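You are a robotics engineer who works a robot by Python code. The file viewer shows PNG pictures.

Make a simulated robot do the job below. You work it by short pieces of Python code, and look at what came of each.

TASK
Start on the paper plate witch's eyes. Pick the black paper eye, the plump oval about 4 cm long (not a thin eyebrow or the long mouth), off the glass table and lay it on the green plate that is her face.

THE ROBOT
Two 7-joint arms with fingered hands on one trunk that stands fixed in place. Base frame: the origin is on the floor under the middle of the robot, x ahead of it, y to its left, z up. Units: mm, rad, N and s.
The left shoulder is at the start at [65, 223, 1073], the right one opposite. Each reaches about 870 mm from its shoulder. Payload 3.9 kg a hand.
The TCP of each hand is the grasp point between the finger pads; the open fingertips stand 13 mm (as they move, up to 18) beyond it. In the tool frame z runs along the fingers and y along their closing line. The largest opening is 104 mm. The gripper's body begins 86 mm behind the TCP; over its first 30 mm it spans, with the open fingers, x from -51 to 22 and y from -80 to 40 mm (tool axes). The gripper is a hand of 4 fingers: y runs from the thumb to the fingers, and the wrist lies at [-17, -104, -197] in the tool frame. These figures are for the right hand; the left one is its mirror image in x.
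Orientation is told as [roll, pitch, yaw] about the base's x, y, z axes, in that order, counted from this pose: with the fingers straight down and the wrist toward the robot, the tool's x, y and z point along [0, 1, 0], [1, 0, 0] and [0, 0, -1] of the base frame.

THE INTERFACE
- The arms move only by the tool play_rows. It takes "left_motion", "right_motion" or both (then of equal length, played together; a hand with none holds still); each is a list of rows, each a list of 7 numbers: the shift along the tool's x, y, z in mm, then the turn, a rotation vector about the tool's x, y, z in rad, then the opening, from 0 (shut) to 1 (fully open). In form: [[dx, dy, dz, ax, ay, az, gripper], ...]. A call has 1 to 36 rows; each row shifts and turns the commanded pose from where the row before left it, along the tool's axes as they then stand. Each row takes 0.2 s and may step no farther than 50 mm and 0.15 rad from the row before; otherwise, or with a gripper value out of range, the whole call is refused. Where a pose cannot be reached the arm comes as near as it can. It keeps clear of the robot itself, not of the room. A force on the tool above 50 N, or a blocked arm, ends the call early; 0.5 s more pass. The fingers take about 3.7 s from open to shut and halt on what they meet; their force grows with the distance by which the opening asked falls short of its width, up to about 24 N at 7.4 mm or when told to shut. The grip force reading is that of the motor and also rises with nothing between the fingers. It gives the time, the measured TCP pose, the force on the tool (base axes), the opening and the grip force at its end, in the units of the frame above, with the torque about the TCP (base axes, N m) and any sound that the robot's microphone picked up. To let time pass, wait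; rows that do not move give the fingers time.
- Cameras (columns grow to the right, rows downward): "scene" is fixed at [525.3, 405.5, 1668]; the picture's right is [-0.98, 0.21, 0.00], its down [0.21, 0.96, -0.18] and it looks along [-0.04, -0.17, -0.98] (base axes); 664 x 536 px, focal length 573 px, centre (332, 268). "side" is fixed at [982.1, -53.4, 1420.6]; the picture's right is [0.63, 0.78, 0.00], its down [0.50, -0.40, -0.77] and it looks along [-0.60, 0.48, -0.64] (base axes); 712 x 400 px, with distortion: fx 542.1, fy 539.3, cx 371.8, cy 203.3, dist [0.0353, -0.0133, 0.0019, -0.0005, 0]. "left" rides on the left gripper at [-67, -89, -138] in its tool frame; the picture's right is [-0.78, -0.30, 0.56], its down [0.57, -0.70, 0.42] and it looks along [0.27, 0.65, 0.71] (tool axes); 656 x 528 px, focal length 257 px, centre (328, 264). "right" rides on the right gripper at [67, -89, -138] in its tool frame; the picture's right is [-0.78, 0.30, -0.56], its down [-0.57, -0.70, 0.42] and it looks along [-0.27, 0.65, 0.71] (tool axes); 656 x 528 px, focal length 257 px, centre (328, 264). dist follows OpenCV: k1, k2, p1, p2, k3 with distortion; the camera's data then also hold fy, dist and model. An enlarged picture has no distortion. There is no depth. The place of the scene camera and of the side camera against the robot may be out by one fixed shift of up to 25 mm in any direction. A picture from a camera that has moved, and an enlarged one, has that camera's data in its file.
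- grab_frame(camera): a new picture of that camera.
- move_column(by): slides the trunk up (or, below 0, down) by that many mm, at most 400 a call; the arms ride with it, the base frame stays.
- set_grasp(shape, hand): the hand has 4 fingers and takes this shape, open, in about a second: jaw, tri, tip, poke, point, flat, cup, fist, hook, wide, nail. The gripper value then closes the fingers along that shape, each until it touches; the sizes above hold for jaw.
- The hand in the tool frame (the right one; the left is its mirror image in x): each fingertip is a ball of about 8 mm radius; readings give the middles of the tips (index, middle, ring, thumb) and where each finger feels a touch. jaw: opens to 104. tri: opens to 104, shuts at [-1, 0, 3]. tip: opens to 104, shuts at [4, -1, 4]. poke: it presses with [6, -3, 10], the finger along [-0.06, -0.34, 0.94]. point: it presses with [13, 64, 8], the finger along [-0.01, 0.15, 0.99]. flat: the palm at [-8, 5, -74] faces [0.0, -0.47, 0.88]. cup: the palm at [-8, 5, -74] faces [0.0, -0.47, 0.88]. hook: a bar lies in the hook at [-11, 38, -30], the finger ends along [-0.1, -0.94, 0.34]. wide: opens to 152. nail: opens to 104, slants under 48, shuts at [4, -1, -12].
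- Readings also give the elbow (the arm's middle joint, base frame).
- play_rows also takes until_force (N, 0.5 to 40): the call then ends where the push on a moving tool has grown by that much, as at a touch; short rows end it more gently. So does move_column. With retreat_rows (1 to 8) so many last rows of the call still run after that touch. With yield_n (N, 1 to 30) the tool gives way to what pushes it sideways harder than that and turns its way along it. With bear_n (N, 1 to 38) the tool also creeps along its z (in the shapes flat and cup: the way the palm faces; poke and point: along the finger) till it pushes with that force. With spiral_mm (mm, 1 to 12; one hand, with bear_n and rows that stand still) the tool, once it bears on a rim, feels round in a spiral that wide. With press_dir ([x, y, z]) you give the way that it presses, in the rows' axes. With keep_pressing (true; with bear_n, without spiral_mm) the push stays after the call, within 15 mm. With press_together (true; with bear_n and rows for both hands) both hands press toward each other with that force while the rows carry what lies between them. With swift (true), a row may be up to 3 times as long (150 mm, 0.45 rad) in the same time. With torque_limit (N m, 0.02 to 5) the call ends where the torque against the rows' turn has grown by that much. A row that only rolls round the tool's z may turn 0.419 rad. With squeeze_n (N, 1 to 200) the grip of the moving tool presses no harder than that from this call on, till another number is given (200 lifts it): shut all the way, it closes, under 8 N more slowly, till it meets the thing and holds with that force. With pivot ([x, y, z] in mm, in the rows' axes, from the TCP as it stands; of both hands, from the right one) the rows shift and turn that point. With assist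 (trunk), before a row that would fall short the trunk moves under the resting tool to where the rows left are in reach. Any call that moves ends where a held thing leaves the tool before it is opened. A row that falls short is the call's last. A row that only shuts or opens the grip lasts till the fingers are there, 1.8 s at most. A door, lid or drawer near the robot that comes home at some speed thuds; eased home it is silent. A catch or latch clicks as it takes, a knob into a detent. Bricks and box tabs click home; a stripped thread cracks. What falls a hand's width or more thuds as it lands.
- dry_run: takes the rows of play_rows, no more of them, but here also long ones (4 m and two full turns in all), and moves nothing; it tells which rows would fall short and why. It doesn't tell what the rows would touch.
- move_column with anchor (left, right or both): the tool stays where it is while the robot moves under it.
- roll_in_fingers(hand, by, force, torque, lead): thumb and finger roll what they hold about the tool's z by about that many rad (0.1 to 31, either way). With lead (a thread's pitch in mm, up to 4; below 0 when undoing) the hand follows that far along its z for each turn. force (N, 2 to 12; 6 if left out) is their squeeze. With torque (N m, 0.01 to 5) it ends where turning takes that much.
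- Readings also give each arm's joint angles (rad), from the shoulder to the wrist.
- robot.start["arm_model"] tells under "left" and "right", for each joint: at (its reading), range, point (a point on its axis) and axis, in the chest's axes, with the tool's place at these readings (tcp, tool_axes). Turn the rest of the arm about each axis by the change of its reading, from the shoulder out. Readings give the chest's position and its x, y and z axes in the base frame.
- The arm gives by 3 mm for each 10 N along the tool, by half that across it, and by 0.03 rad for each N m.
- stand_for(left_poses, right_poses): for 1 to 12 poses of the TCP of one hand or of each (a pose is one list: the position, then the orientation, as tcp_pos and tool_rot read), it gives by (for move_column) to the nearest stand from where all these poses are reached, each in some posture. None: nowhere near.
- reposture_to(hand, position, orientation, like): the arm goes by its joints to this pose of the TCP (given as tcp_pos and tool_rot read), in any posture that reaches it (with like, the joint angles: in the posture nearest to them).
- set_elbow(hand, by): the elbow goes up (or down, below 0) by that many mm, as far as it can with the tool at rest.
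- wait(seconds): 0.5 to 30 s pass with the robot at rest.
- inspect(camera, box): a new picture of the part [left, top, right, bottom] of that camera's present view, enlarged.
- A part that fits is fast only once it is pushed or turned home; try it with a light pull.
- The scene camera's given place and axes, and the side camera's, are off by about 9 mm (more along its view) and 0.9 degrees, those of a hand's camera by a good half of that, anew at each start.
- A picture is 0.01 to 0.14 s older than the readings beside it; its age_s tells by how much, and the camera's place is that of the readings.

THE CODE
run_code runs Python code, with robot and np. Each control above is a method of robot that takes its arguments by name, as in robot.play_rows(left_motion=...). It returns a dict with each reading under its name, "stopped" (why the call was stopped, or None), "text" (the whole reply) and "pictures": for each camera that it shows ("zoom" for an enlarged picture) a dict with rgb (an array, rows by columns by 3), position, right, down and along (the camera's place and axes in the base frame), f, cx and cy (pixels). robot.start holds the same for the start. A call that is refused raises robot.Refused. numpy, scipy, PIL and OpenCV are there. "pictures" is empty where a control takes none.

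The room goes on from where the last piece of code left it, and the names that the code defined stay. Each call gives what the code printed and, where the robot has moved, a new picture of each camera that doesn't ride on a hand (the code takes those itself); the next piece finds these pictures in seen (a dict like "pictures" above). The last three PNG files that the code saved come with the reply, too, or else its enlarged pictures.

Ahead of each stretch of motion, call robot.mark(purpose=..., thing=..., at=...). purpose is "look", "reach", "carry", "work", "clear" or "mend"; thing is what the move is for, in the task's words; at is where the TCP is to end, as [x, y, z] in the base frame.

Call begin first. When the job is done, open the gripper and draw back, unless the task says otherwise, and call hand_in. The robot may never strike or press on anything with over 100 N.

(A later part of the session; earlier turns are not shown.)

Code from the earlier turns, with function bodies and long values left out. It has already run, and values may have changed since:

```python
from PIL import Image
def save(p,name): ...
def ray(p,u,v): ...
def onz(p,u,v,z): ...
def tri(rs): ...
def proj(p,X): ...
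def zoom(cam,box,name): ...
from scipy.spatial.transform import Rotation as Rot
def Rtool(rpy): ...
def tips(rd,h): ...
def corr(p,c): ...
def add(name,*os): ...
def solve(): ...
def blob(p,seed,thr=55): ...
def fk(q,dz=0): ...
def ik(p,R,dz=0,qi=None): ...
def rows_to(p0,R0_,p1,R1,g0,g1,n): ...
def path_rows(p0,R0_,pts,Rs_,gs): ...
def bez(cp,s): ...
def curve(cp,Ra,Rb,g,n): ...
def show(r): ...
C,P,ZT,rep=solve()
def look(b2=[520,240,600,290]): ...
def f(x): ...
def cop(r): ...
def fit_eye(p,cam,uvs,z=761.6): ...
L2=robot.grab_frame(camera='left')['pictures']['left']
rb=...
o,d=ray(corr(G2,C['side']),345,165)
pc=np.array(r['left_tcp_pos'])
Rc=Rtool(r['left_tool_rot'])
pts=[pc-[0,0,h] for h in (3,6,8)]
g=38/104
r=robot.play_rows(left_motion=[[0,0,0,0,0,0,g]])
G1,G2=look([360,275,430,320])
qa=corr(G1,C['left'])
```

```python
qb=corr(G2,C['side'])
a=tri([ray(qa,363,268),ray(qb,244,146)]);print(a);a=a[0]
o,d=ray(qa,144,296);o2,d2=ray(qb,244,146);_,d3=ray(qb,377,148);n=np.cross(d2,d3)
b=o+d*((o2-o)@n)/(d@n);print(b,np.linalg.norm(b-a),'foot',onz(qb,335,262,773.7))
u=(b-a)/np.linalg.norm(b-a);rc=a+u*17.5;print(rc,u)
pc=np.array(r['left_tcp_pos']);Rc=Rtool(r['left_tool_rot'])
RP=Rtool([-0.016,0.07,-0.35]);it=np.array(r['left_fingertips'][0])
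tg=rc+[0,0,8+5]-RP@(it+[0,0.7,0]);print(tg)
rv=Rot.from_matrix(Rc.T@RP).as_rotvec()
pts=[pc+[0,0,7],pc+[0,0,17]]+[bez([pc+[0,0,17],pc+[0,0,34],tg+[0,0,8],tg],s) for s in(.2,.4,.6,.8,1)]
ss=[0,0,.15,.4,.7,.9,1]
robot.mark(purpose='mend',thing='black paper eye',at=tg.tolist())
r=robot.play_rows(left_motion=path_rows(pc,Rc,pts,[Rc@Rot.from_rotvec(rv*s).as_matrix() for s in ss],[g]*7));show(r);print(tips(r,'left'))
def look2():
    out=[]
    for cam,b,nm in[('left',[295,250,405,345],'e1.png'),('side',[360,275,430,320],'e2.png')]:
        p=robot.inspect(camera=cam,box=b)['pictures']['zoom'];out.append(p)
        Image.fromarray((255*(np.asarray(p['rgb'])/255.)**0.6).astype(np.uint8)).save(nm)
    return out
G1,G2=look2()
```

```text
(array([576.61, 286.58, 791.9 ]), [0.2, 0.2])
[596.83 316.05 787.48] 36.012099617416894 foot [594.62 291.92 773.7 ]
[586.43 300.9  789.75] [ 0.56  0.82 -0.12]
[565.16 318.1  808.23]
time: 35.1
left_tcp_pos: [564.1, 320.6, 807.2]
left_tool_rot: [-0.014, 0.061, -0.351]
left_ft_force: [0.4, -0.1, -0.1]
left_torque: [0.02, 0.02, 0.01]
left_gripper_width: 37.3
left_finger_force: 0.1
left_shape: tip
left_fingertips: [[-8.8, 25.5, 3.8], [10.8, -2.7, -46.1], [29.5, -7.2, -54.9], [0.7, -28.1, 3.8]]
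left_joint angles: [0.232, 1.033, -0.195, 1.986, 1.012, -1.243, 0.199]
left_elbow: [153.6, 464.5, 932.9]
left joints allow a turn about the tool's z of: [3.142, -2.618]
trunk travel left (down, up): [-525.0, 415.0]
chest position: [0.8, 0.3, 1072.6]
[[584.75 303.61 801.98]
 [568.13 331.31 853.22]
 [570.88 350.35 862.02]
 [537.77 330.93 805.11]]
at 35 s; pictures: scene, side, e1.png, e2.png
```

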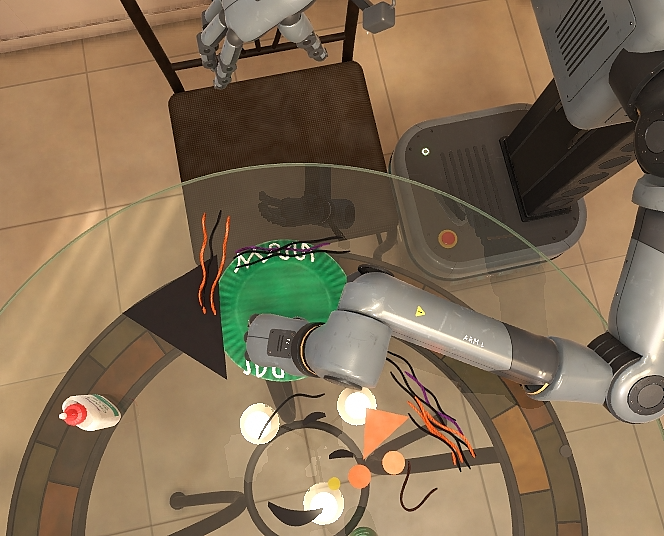

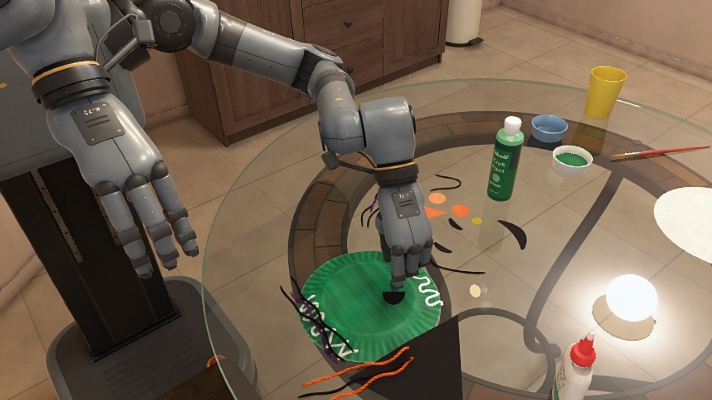

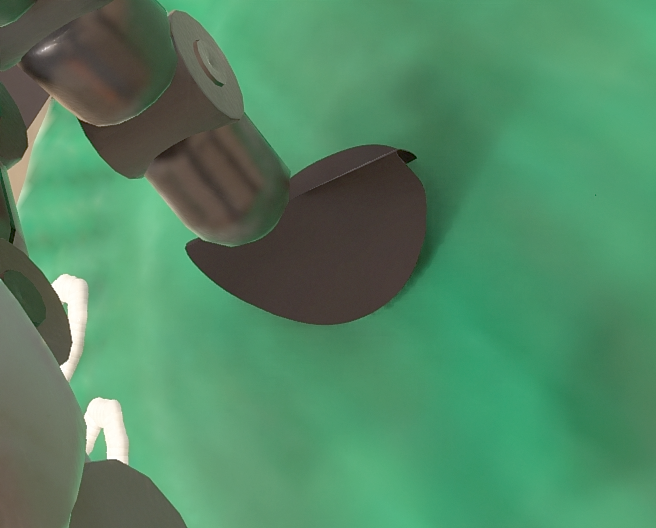

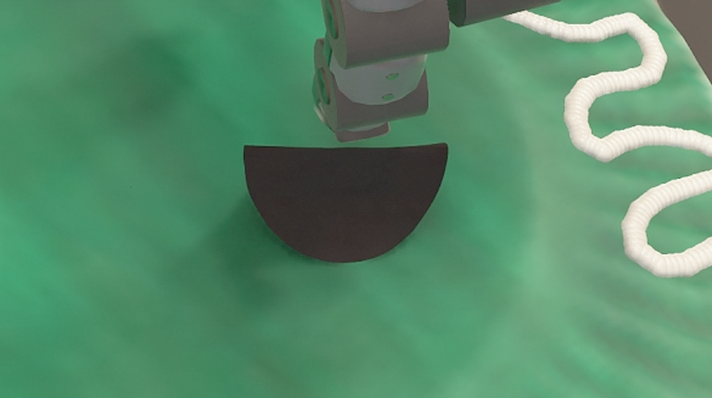

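```python
qa=corr(G1,C['left']);qb=corr(G2,C['side'])
a=tri([ray(qa,398,150),ray(qb,244,146)]);b=tri([ray(qa,185,245),ray(qb,447,144)]);print(a,b)
a=a[0];b=b[0];rc=(a+b)/2
ti=tips(r,'left')[0];print(rc,ti,proj(qa,ti),proj(qb,ti))
ball=tri([ray(qa,237,194),ray(qb,362,90)]);print(ball)
pc=np.array(r['left_tcp_pos']);Rc=Rtool(r['left_tool_rot'])
dxy=rc-(ti+ball[0])/2-Rc@np.array([0,0.5,0]);dxy[2]=0;print(dxy)
assert np.linalg.norm(dxy)<6
pts=[pc+dxy*.6-[0,0,1],pc+dxy-[0,0,2]]+[pc+dxy-[0,0,h] for h in (4,6,8,10)]
robot.mark(purpose='mend',thing='black paper eye',at=(pc+dxy-[0,0,20]).tolist())
r=robot.play_rows(left_motion=path_rows(pc,Rc,pts,[Rc]*6,[g]*6),until_force=4);show(r);print(tips(r,'left'))
G1,G2=look2()
```

```text
(array([576.12, 286.73, 791.15]), [0.0, 0.0]) (array([595.9 , 315.73, 788.11]), [0.1, 0.1])
[586.01 301.23 789.63] [584.75 303.61 801.98] [233.01 189.45] [352.62  86.65]
(array([585.31, 304.5 , 800.48]), [0.7, 0.7])
[ 0.52 -2.66  0.  ]
time: 36.7
left_tcp_pos: [562.0, 316.5, 797.0]
left_tool_rot: [-0.014, 0.061, -0.351]
left_ft_force: [0.9, 0.1, 0.5]
left_torque: [0.02, -0.03, 0.01]
left_gripper_width: 37.3
left_finger_force: 0.1
left_shape: tip
left_fingertips: [[-8.8, 25.5, 3.8], [10.8, -2.7, -46.1], [29.5, -7.2, -54.9], [0.7, -28.1, 3.8]]
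left_joint angles: [0.225, 1.019, -0.215, 1.981, 0.99, -1.227, 0.201]
left_elbow: [153.5, 463.1, 928.4]
left joints allow a turn about the tool's z of: [3.142, -2.618]
trunk travel left (down, up): [-525.0, 415.0]
chest position: [0.7, 0.2, 1072.7]
[[582.65 299.51 791.78]
 [566.03 327.21 843.02]
 [568.78 346.25 851.82]
 [535.67 326.83 794.91]]
at 37 s; pictures: scene, side, e1.png, e2.png
```

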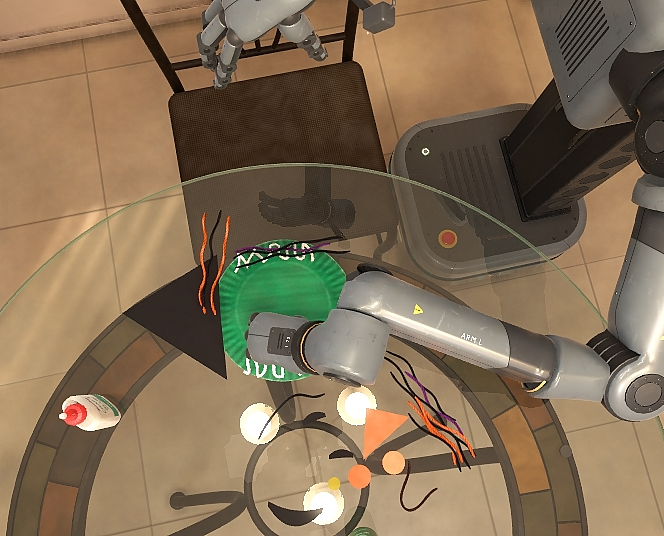

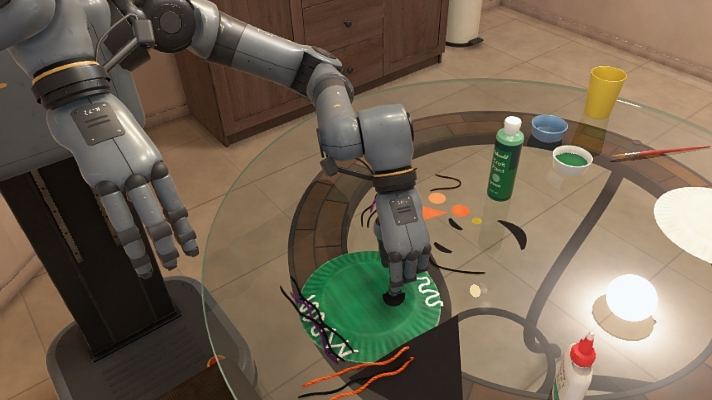

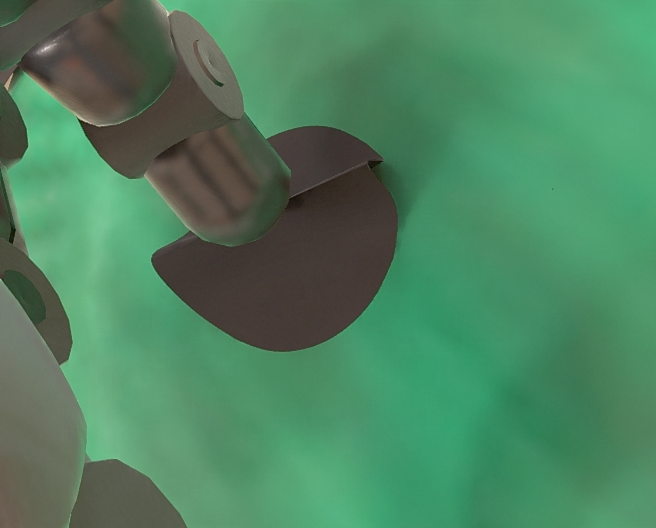

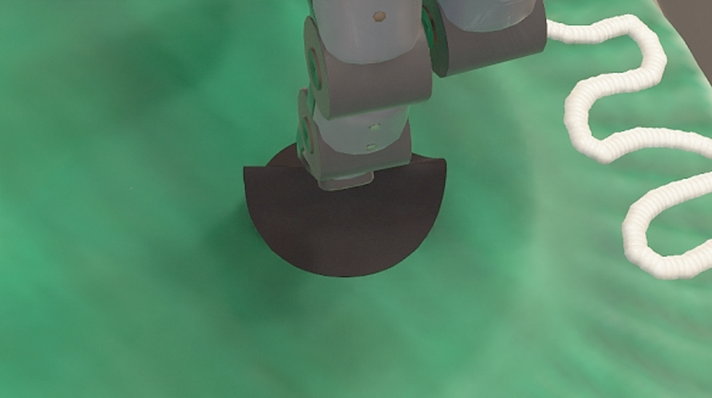

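```python
pc=np.array(r['left_tcp_pos']);Rc=Rtool(r['left_tool_rot'])
pts=[pc+np.array([1.0,0.5,0])*min(1,h/6)-[0,0,h] for h in (2,4,6,8,9,10,11,12,13)]
r=robot.play_rows(left_motion=path_rows(pc,Rc,pts,[Rc]*9,[g]*9),until_force=3.5);show(r);print(tips(r,'left'))
G1,G2=look2()
```

```text
time: 39.1
left_tcp_pos: [565.8, 316.7, 786.4]
left_tool_rot: [-0.014, 0.058, -0.35]
left_ft_force: [-0.4, 0.7, 1.4]
left_torque: [0.01, -0.03, 0.03]
left_gripper_width: 38.3
left_finger_force: 0.0
left_shape: tip
left_fingertips: [[-8.8, 25.6, 3.6], [10.8, -2.7, -46.1], [29.5, -7.2, -54.9], [0.7, -28.1, 3.8]]
left_joint angles: [0.225, 1.007, -0.23, 1.962, 0.976, -1.208, 0.194]
left_elbow: [153.1, 460.6, 924.2]
left joints allow a turn about the tool's z of: [3.142, -2.618]
trunk travel left (down, up): [-525.0, 415.0]
chest position: [0.5, 0.1, 1072.6]
stopped in row 9 (left hand): the force on the tool changed by as much as was asked; the commanded pose now lies on the row's line, as far along as the tool got
[[586.58 299.69 781.45]
 [569.69 327.46 832.42]
 [572.39 346.51 841.21]
 [539.46 327.   784.23]]
at 39 s; pictures: scene, side, e1.png, e2.png
```

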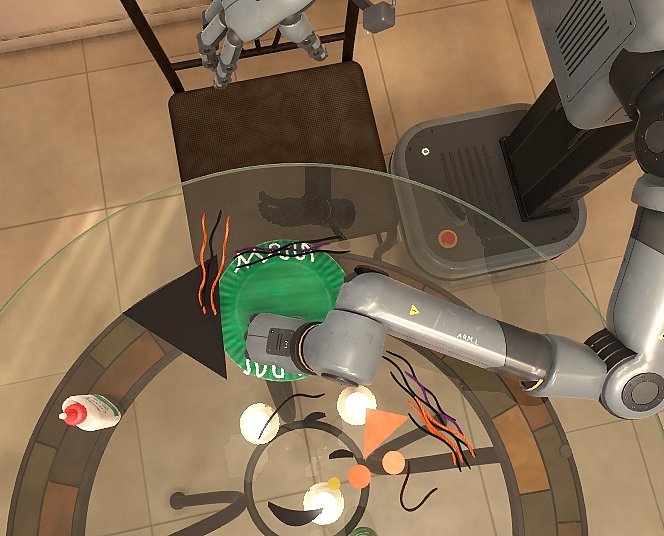

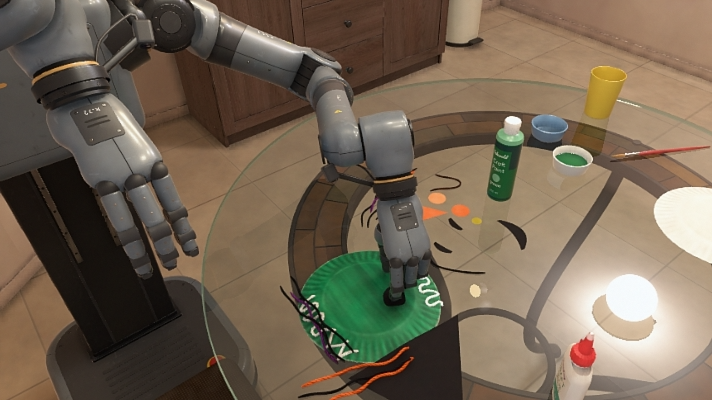

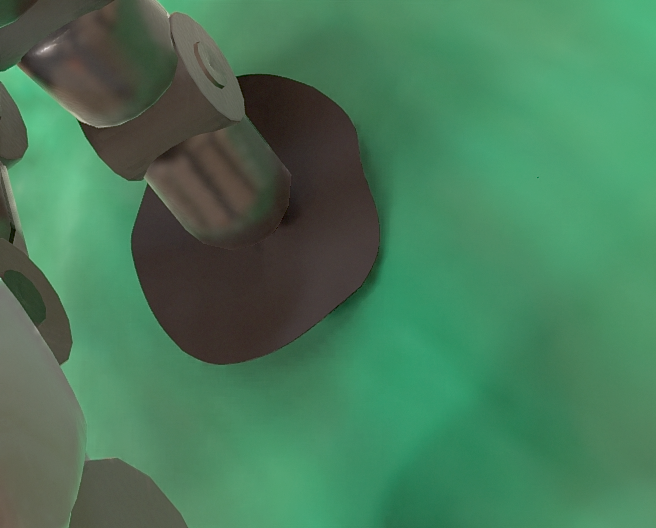

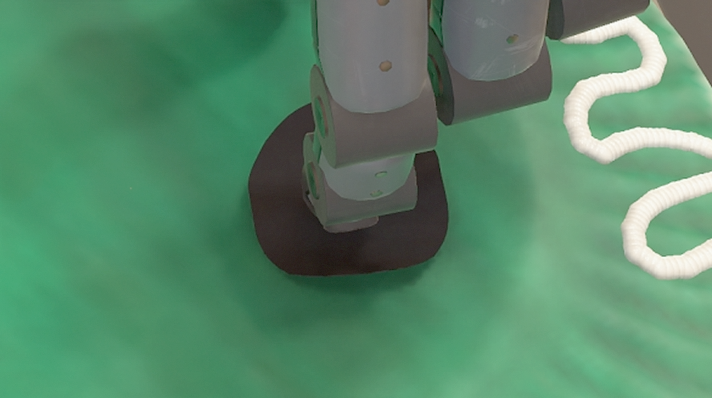

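```python
pc=np.array(r['left_tcp_pos']);Rc=Rtool(r['left_tool_rot'])
hs=(2,4,7,11,17,25,32)
robot.mark(purpose='clear',thing='black paper eye',at=(pc+[0,0,32]).tolist())
r=robot.play_rows(left_motion=path_rows(pc,Rc,[pc+[0,0,h] for h in hs],[Rc]*len(hs),[g]*len(hs)));show(r)
G1,G2=look([360,275,430,320])
```

```text
time: 40.8
left_tcp_pos: [566.4, 317.8, 818.6]
left_tool_rot: [-0.015, 0.06, -0.349]
left_ft_force: [0.4, 0.1, 0.6]
left_torque: [-0.01, -0.02, -0.02]
left_gripper_width: 39.0
left_finger_force: 0.0
left_shape: tip
left_fingertips: [[-9.3, 25.4, 4.7], [10.8, -2.7, -46.1], [29.5, -7.2, -54.9], [0.7, -28.1, 3.8]]
left_joint angles: [0.255, 1.038, -0.19, 1.993, 1.025, -1.269, 0.211]
left_elbow: [158.7, 462.4, 935.3]
left joints allow a turn about the tool's z of: [3.142, -1.396]
trunk travel left (down, up): [-525.0, 415.0]
chest position: [0.7, 0.1, 1072.7]
at 41 s; pictures: scene, side, e1.png, e2.png
```

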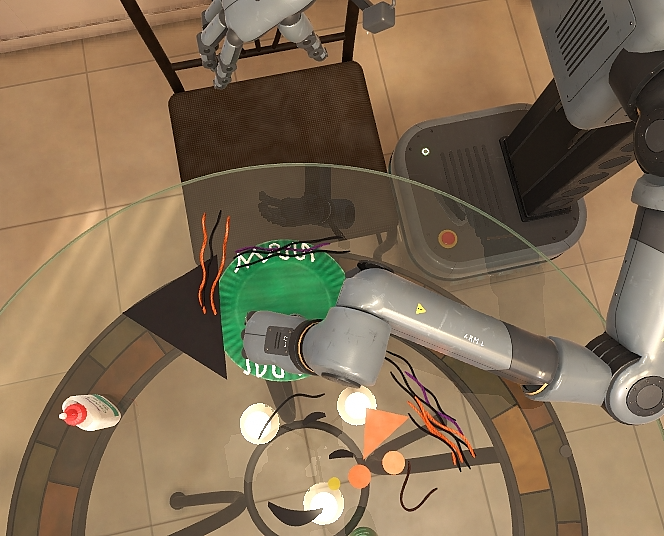

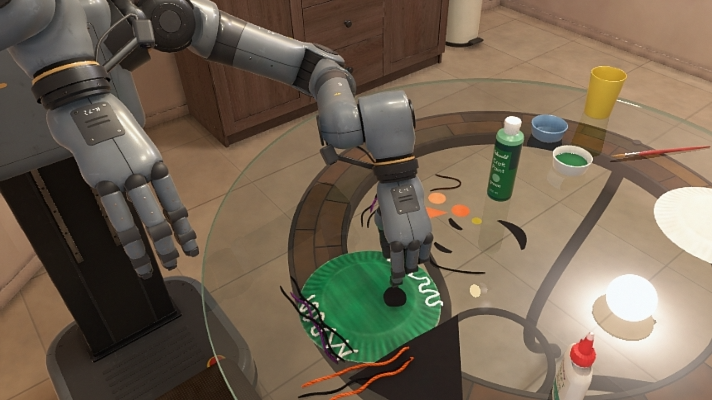

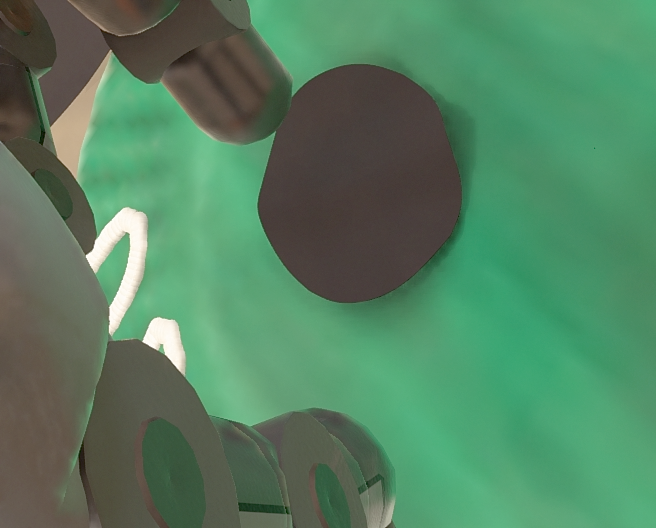

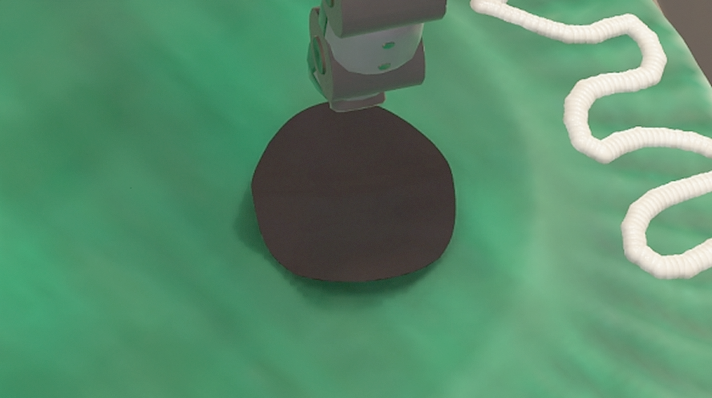

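```python
pc=np.array(r['left_tcp_pos']);Rc=Rtool(r['left_tool_rot'])
print(tri([ray(corr(G1,C['left']),461,195),ray(corr(G2,C['side']),251,187)]),tri([ray(corr(G1,C['left']),258,208),ray(corr(G2,C['side']),453,175)]))
tg=np.array([470,345,945.])
rows=curve([pc,pc+[0,0,70],tg],Rc,Rc,1,12)
d=robot.dry_run(left_motion=rows);assert 'every row' in d['text'],d['text']
robot.mark(purpose='clear',thing='black paper eye',at=tg.tolist())
r=robot.play_rows(left_motion=rows);show(r)
K1=zoom('scene',[110,195,370,405],'c2.png')
K2=zoom('side',[260,240,500,400],'c1.png')
```

```text
(array([572.66, 291.7 , 773.49]), [0.3, 0.3]) (array([596.94, 315.8 , 780.3 ]), [0.8, 0.8])
time: 43.5
left_tcp_pos: [469.5, 345.2, 944.5]
left_tool_rot: [-0.014, 0.06, -0.348]
left_ft_force: [-0.9, -0.7, 0.0]
left_torque: [0.01, -0.03, 0.03]
left_gripper_width: 104.1
left_finger_force: 0.0
left_shape: tip
left_fingertips: [[-11.7, 57.5, 2.9], [10.8, -2.7, -46.1], [29.5, -7.2, -54.9], [0.1, -60.2, 0.9]]
left_joint angles: [0.028, 1.15, 0.349, 2.292, 1.328, -1.55, 0.25]
left_elbow: [102.6, 493.2, 962.0]
left joints allow a turn about the tool's z of: [3.316, -2.443]
trunk travel left (down, up): [-525.0, 415.0]
chest position: [0.7, 0.2, 1072.7]
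at 44 s; pictures: scene, side, c2.png, c1.png
```

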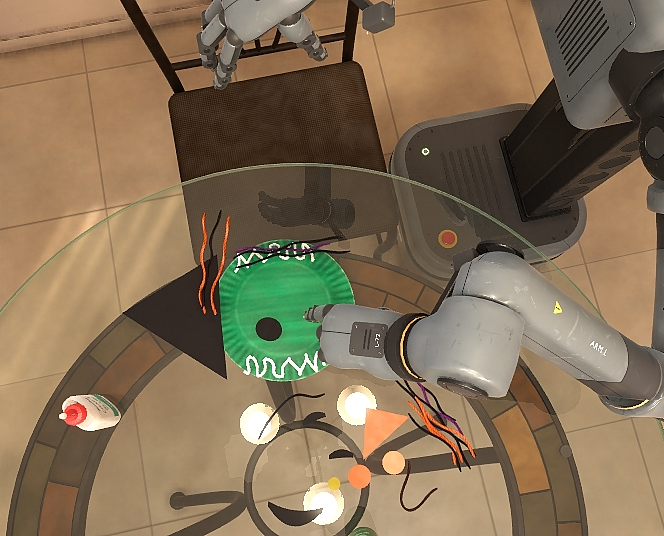

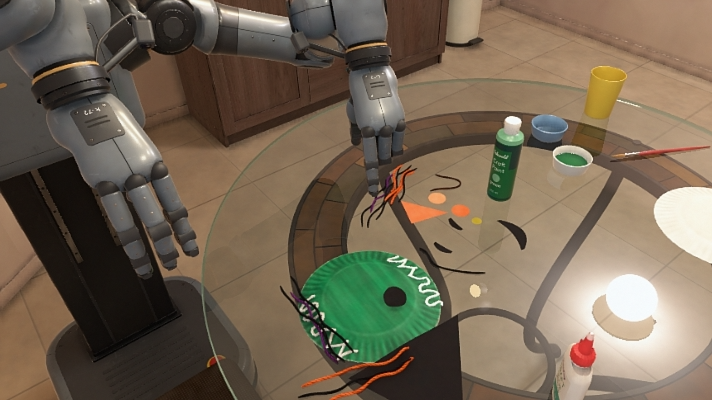

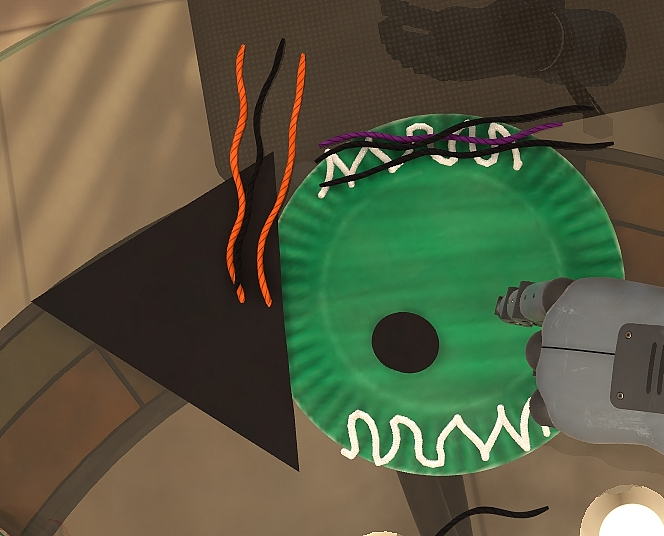

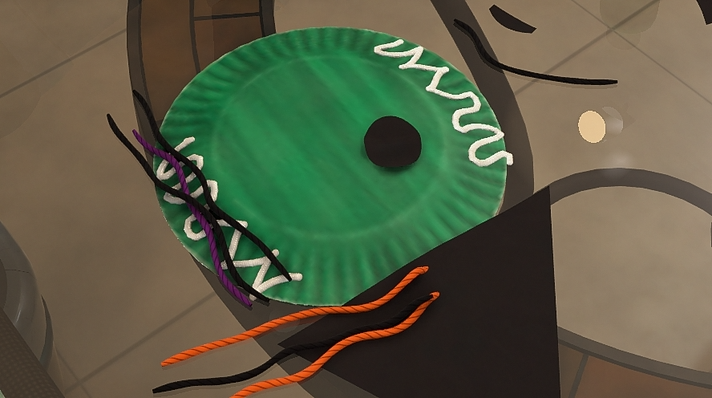

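Request:
hand_in()

```text
Handed in.
```

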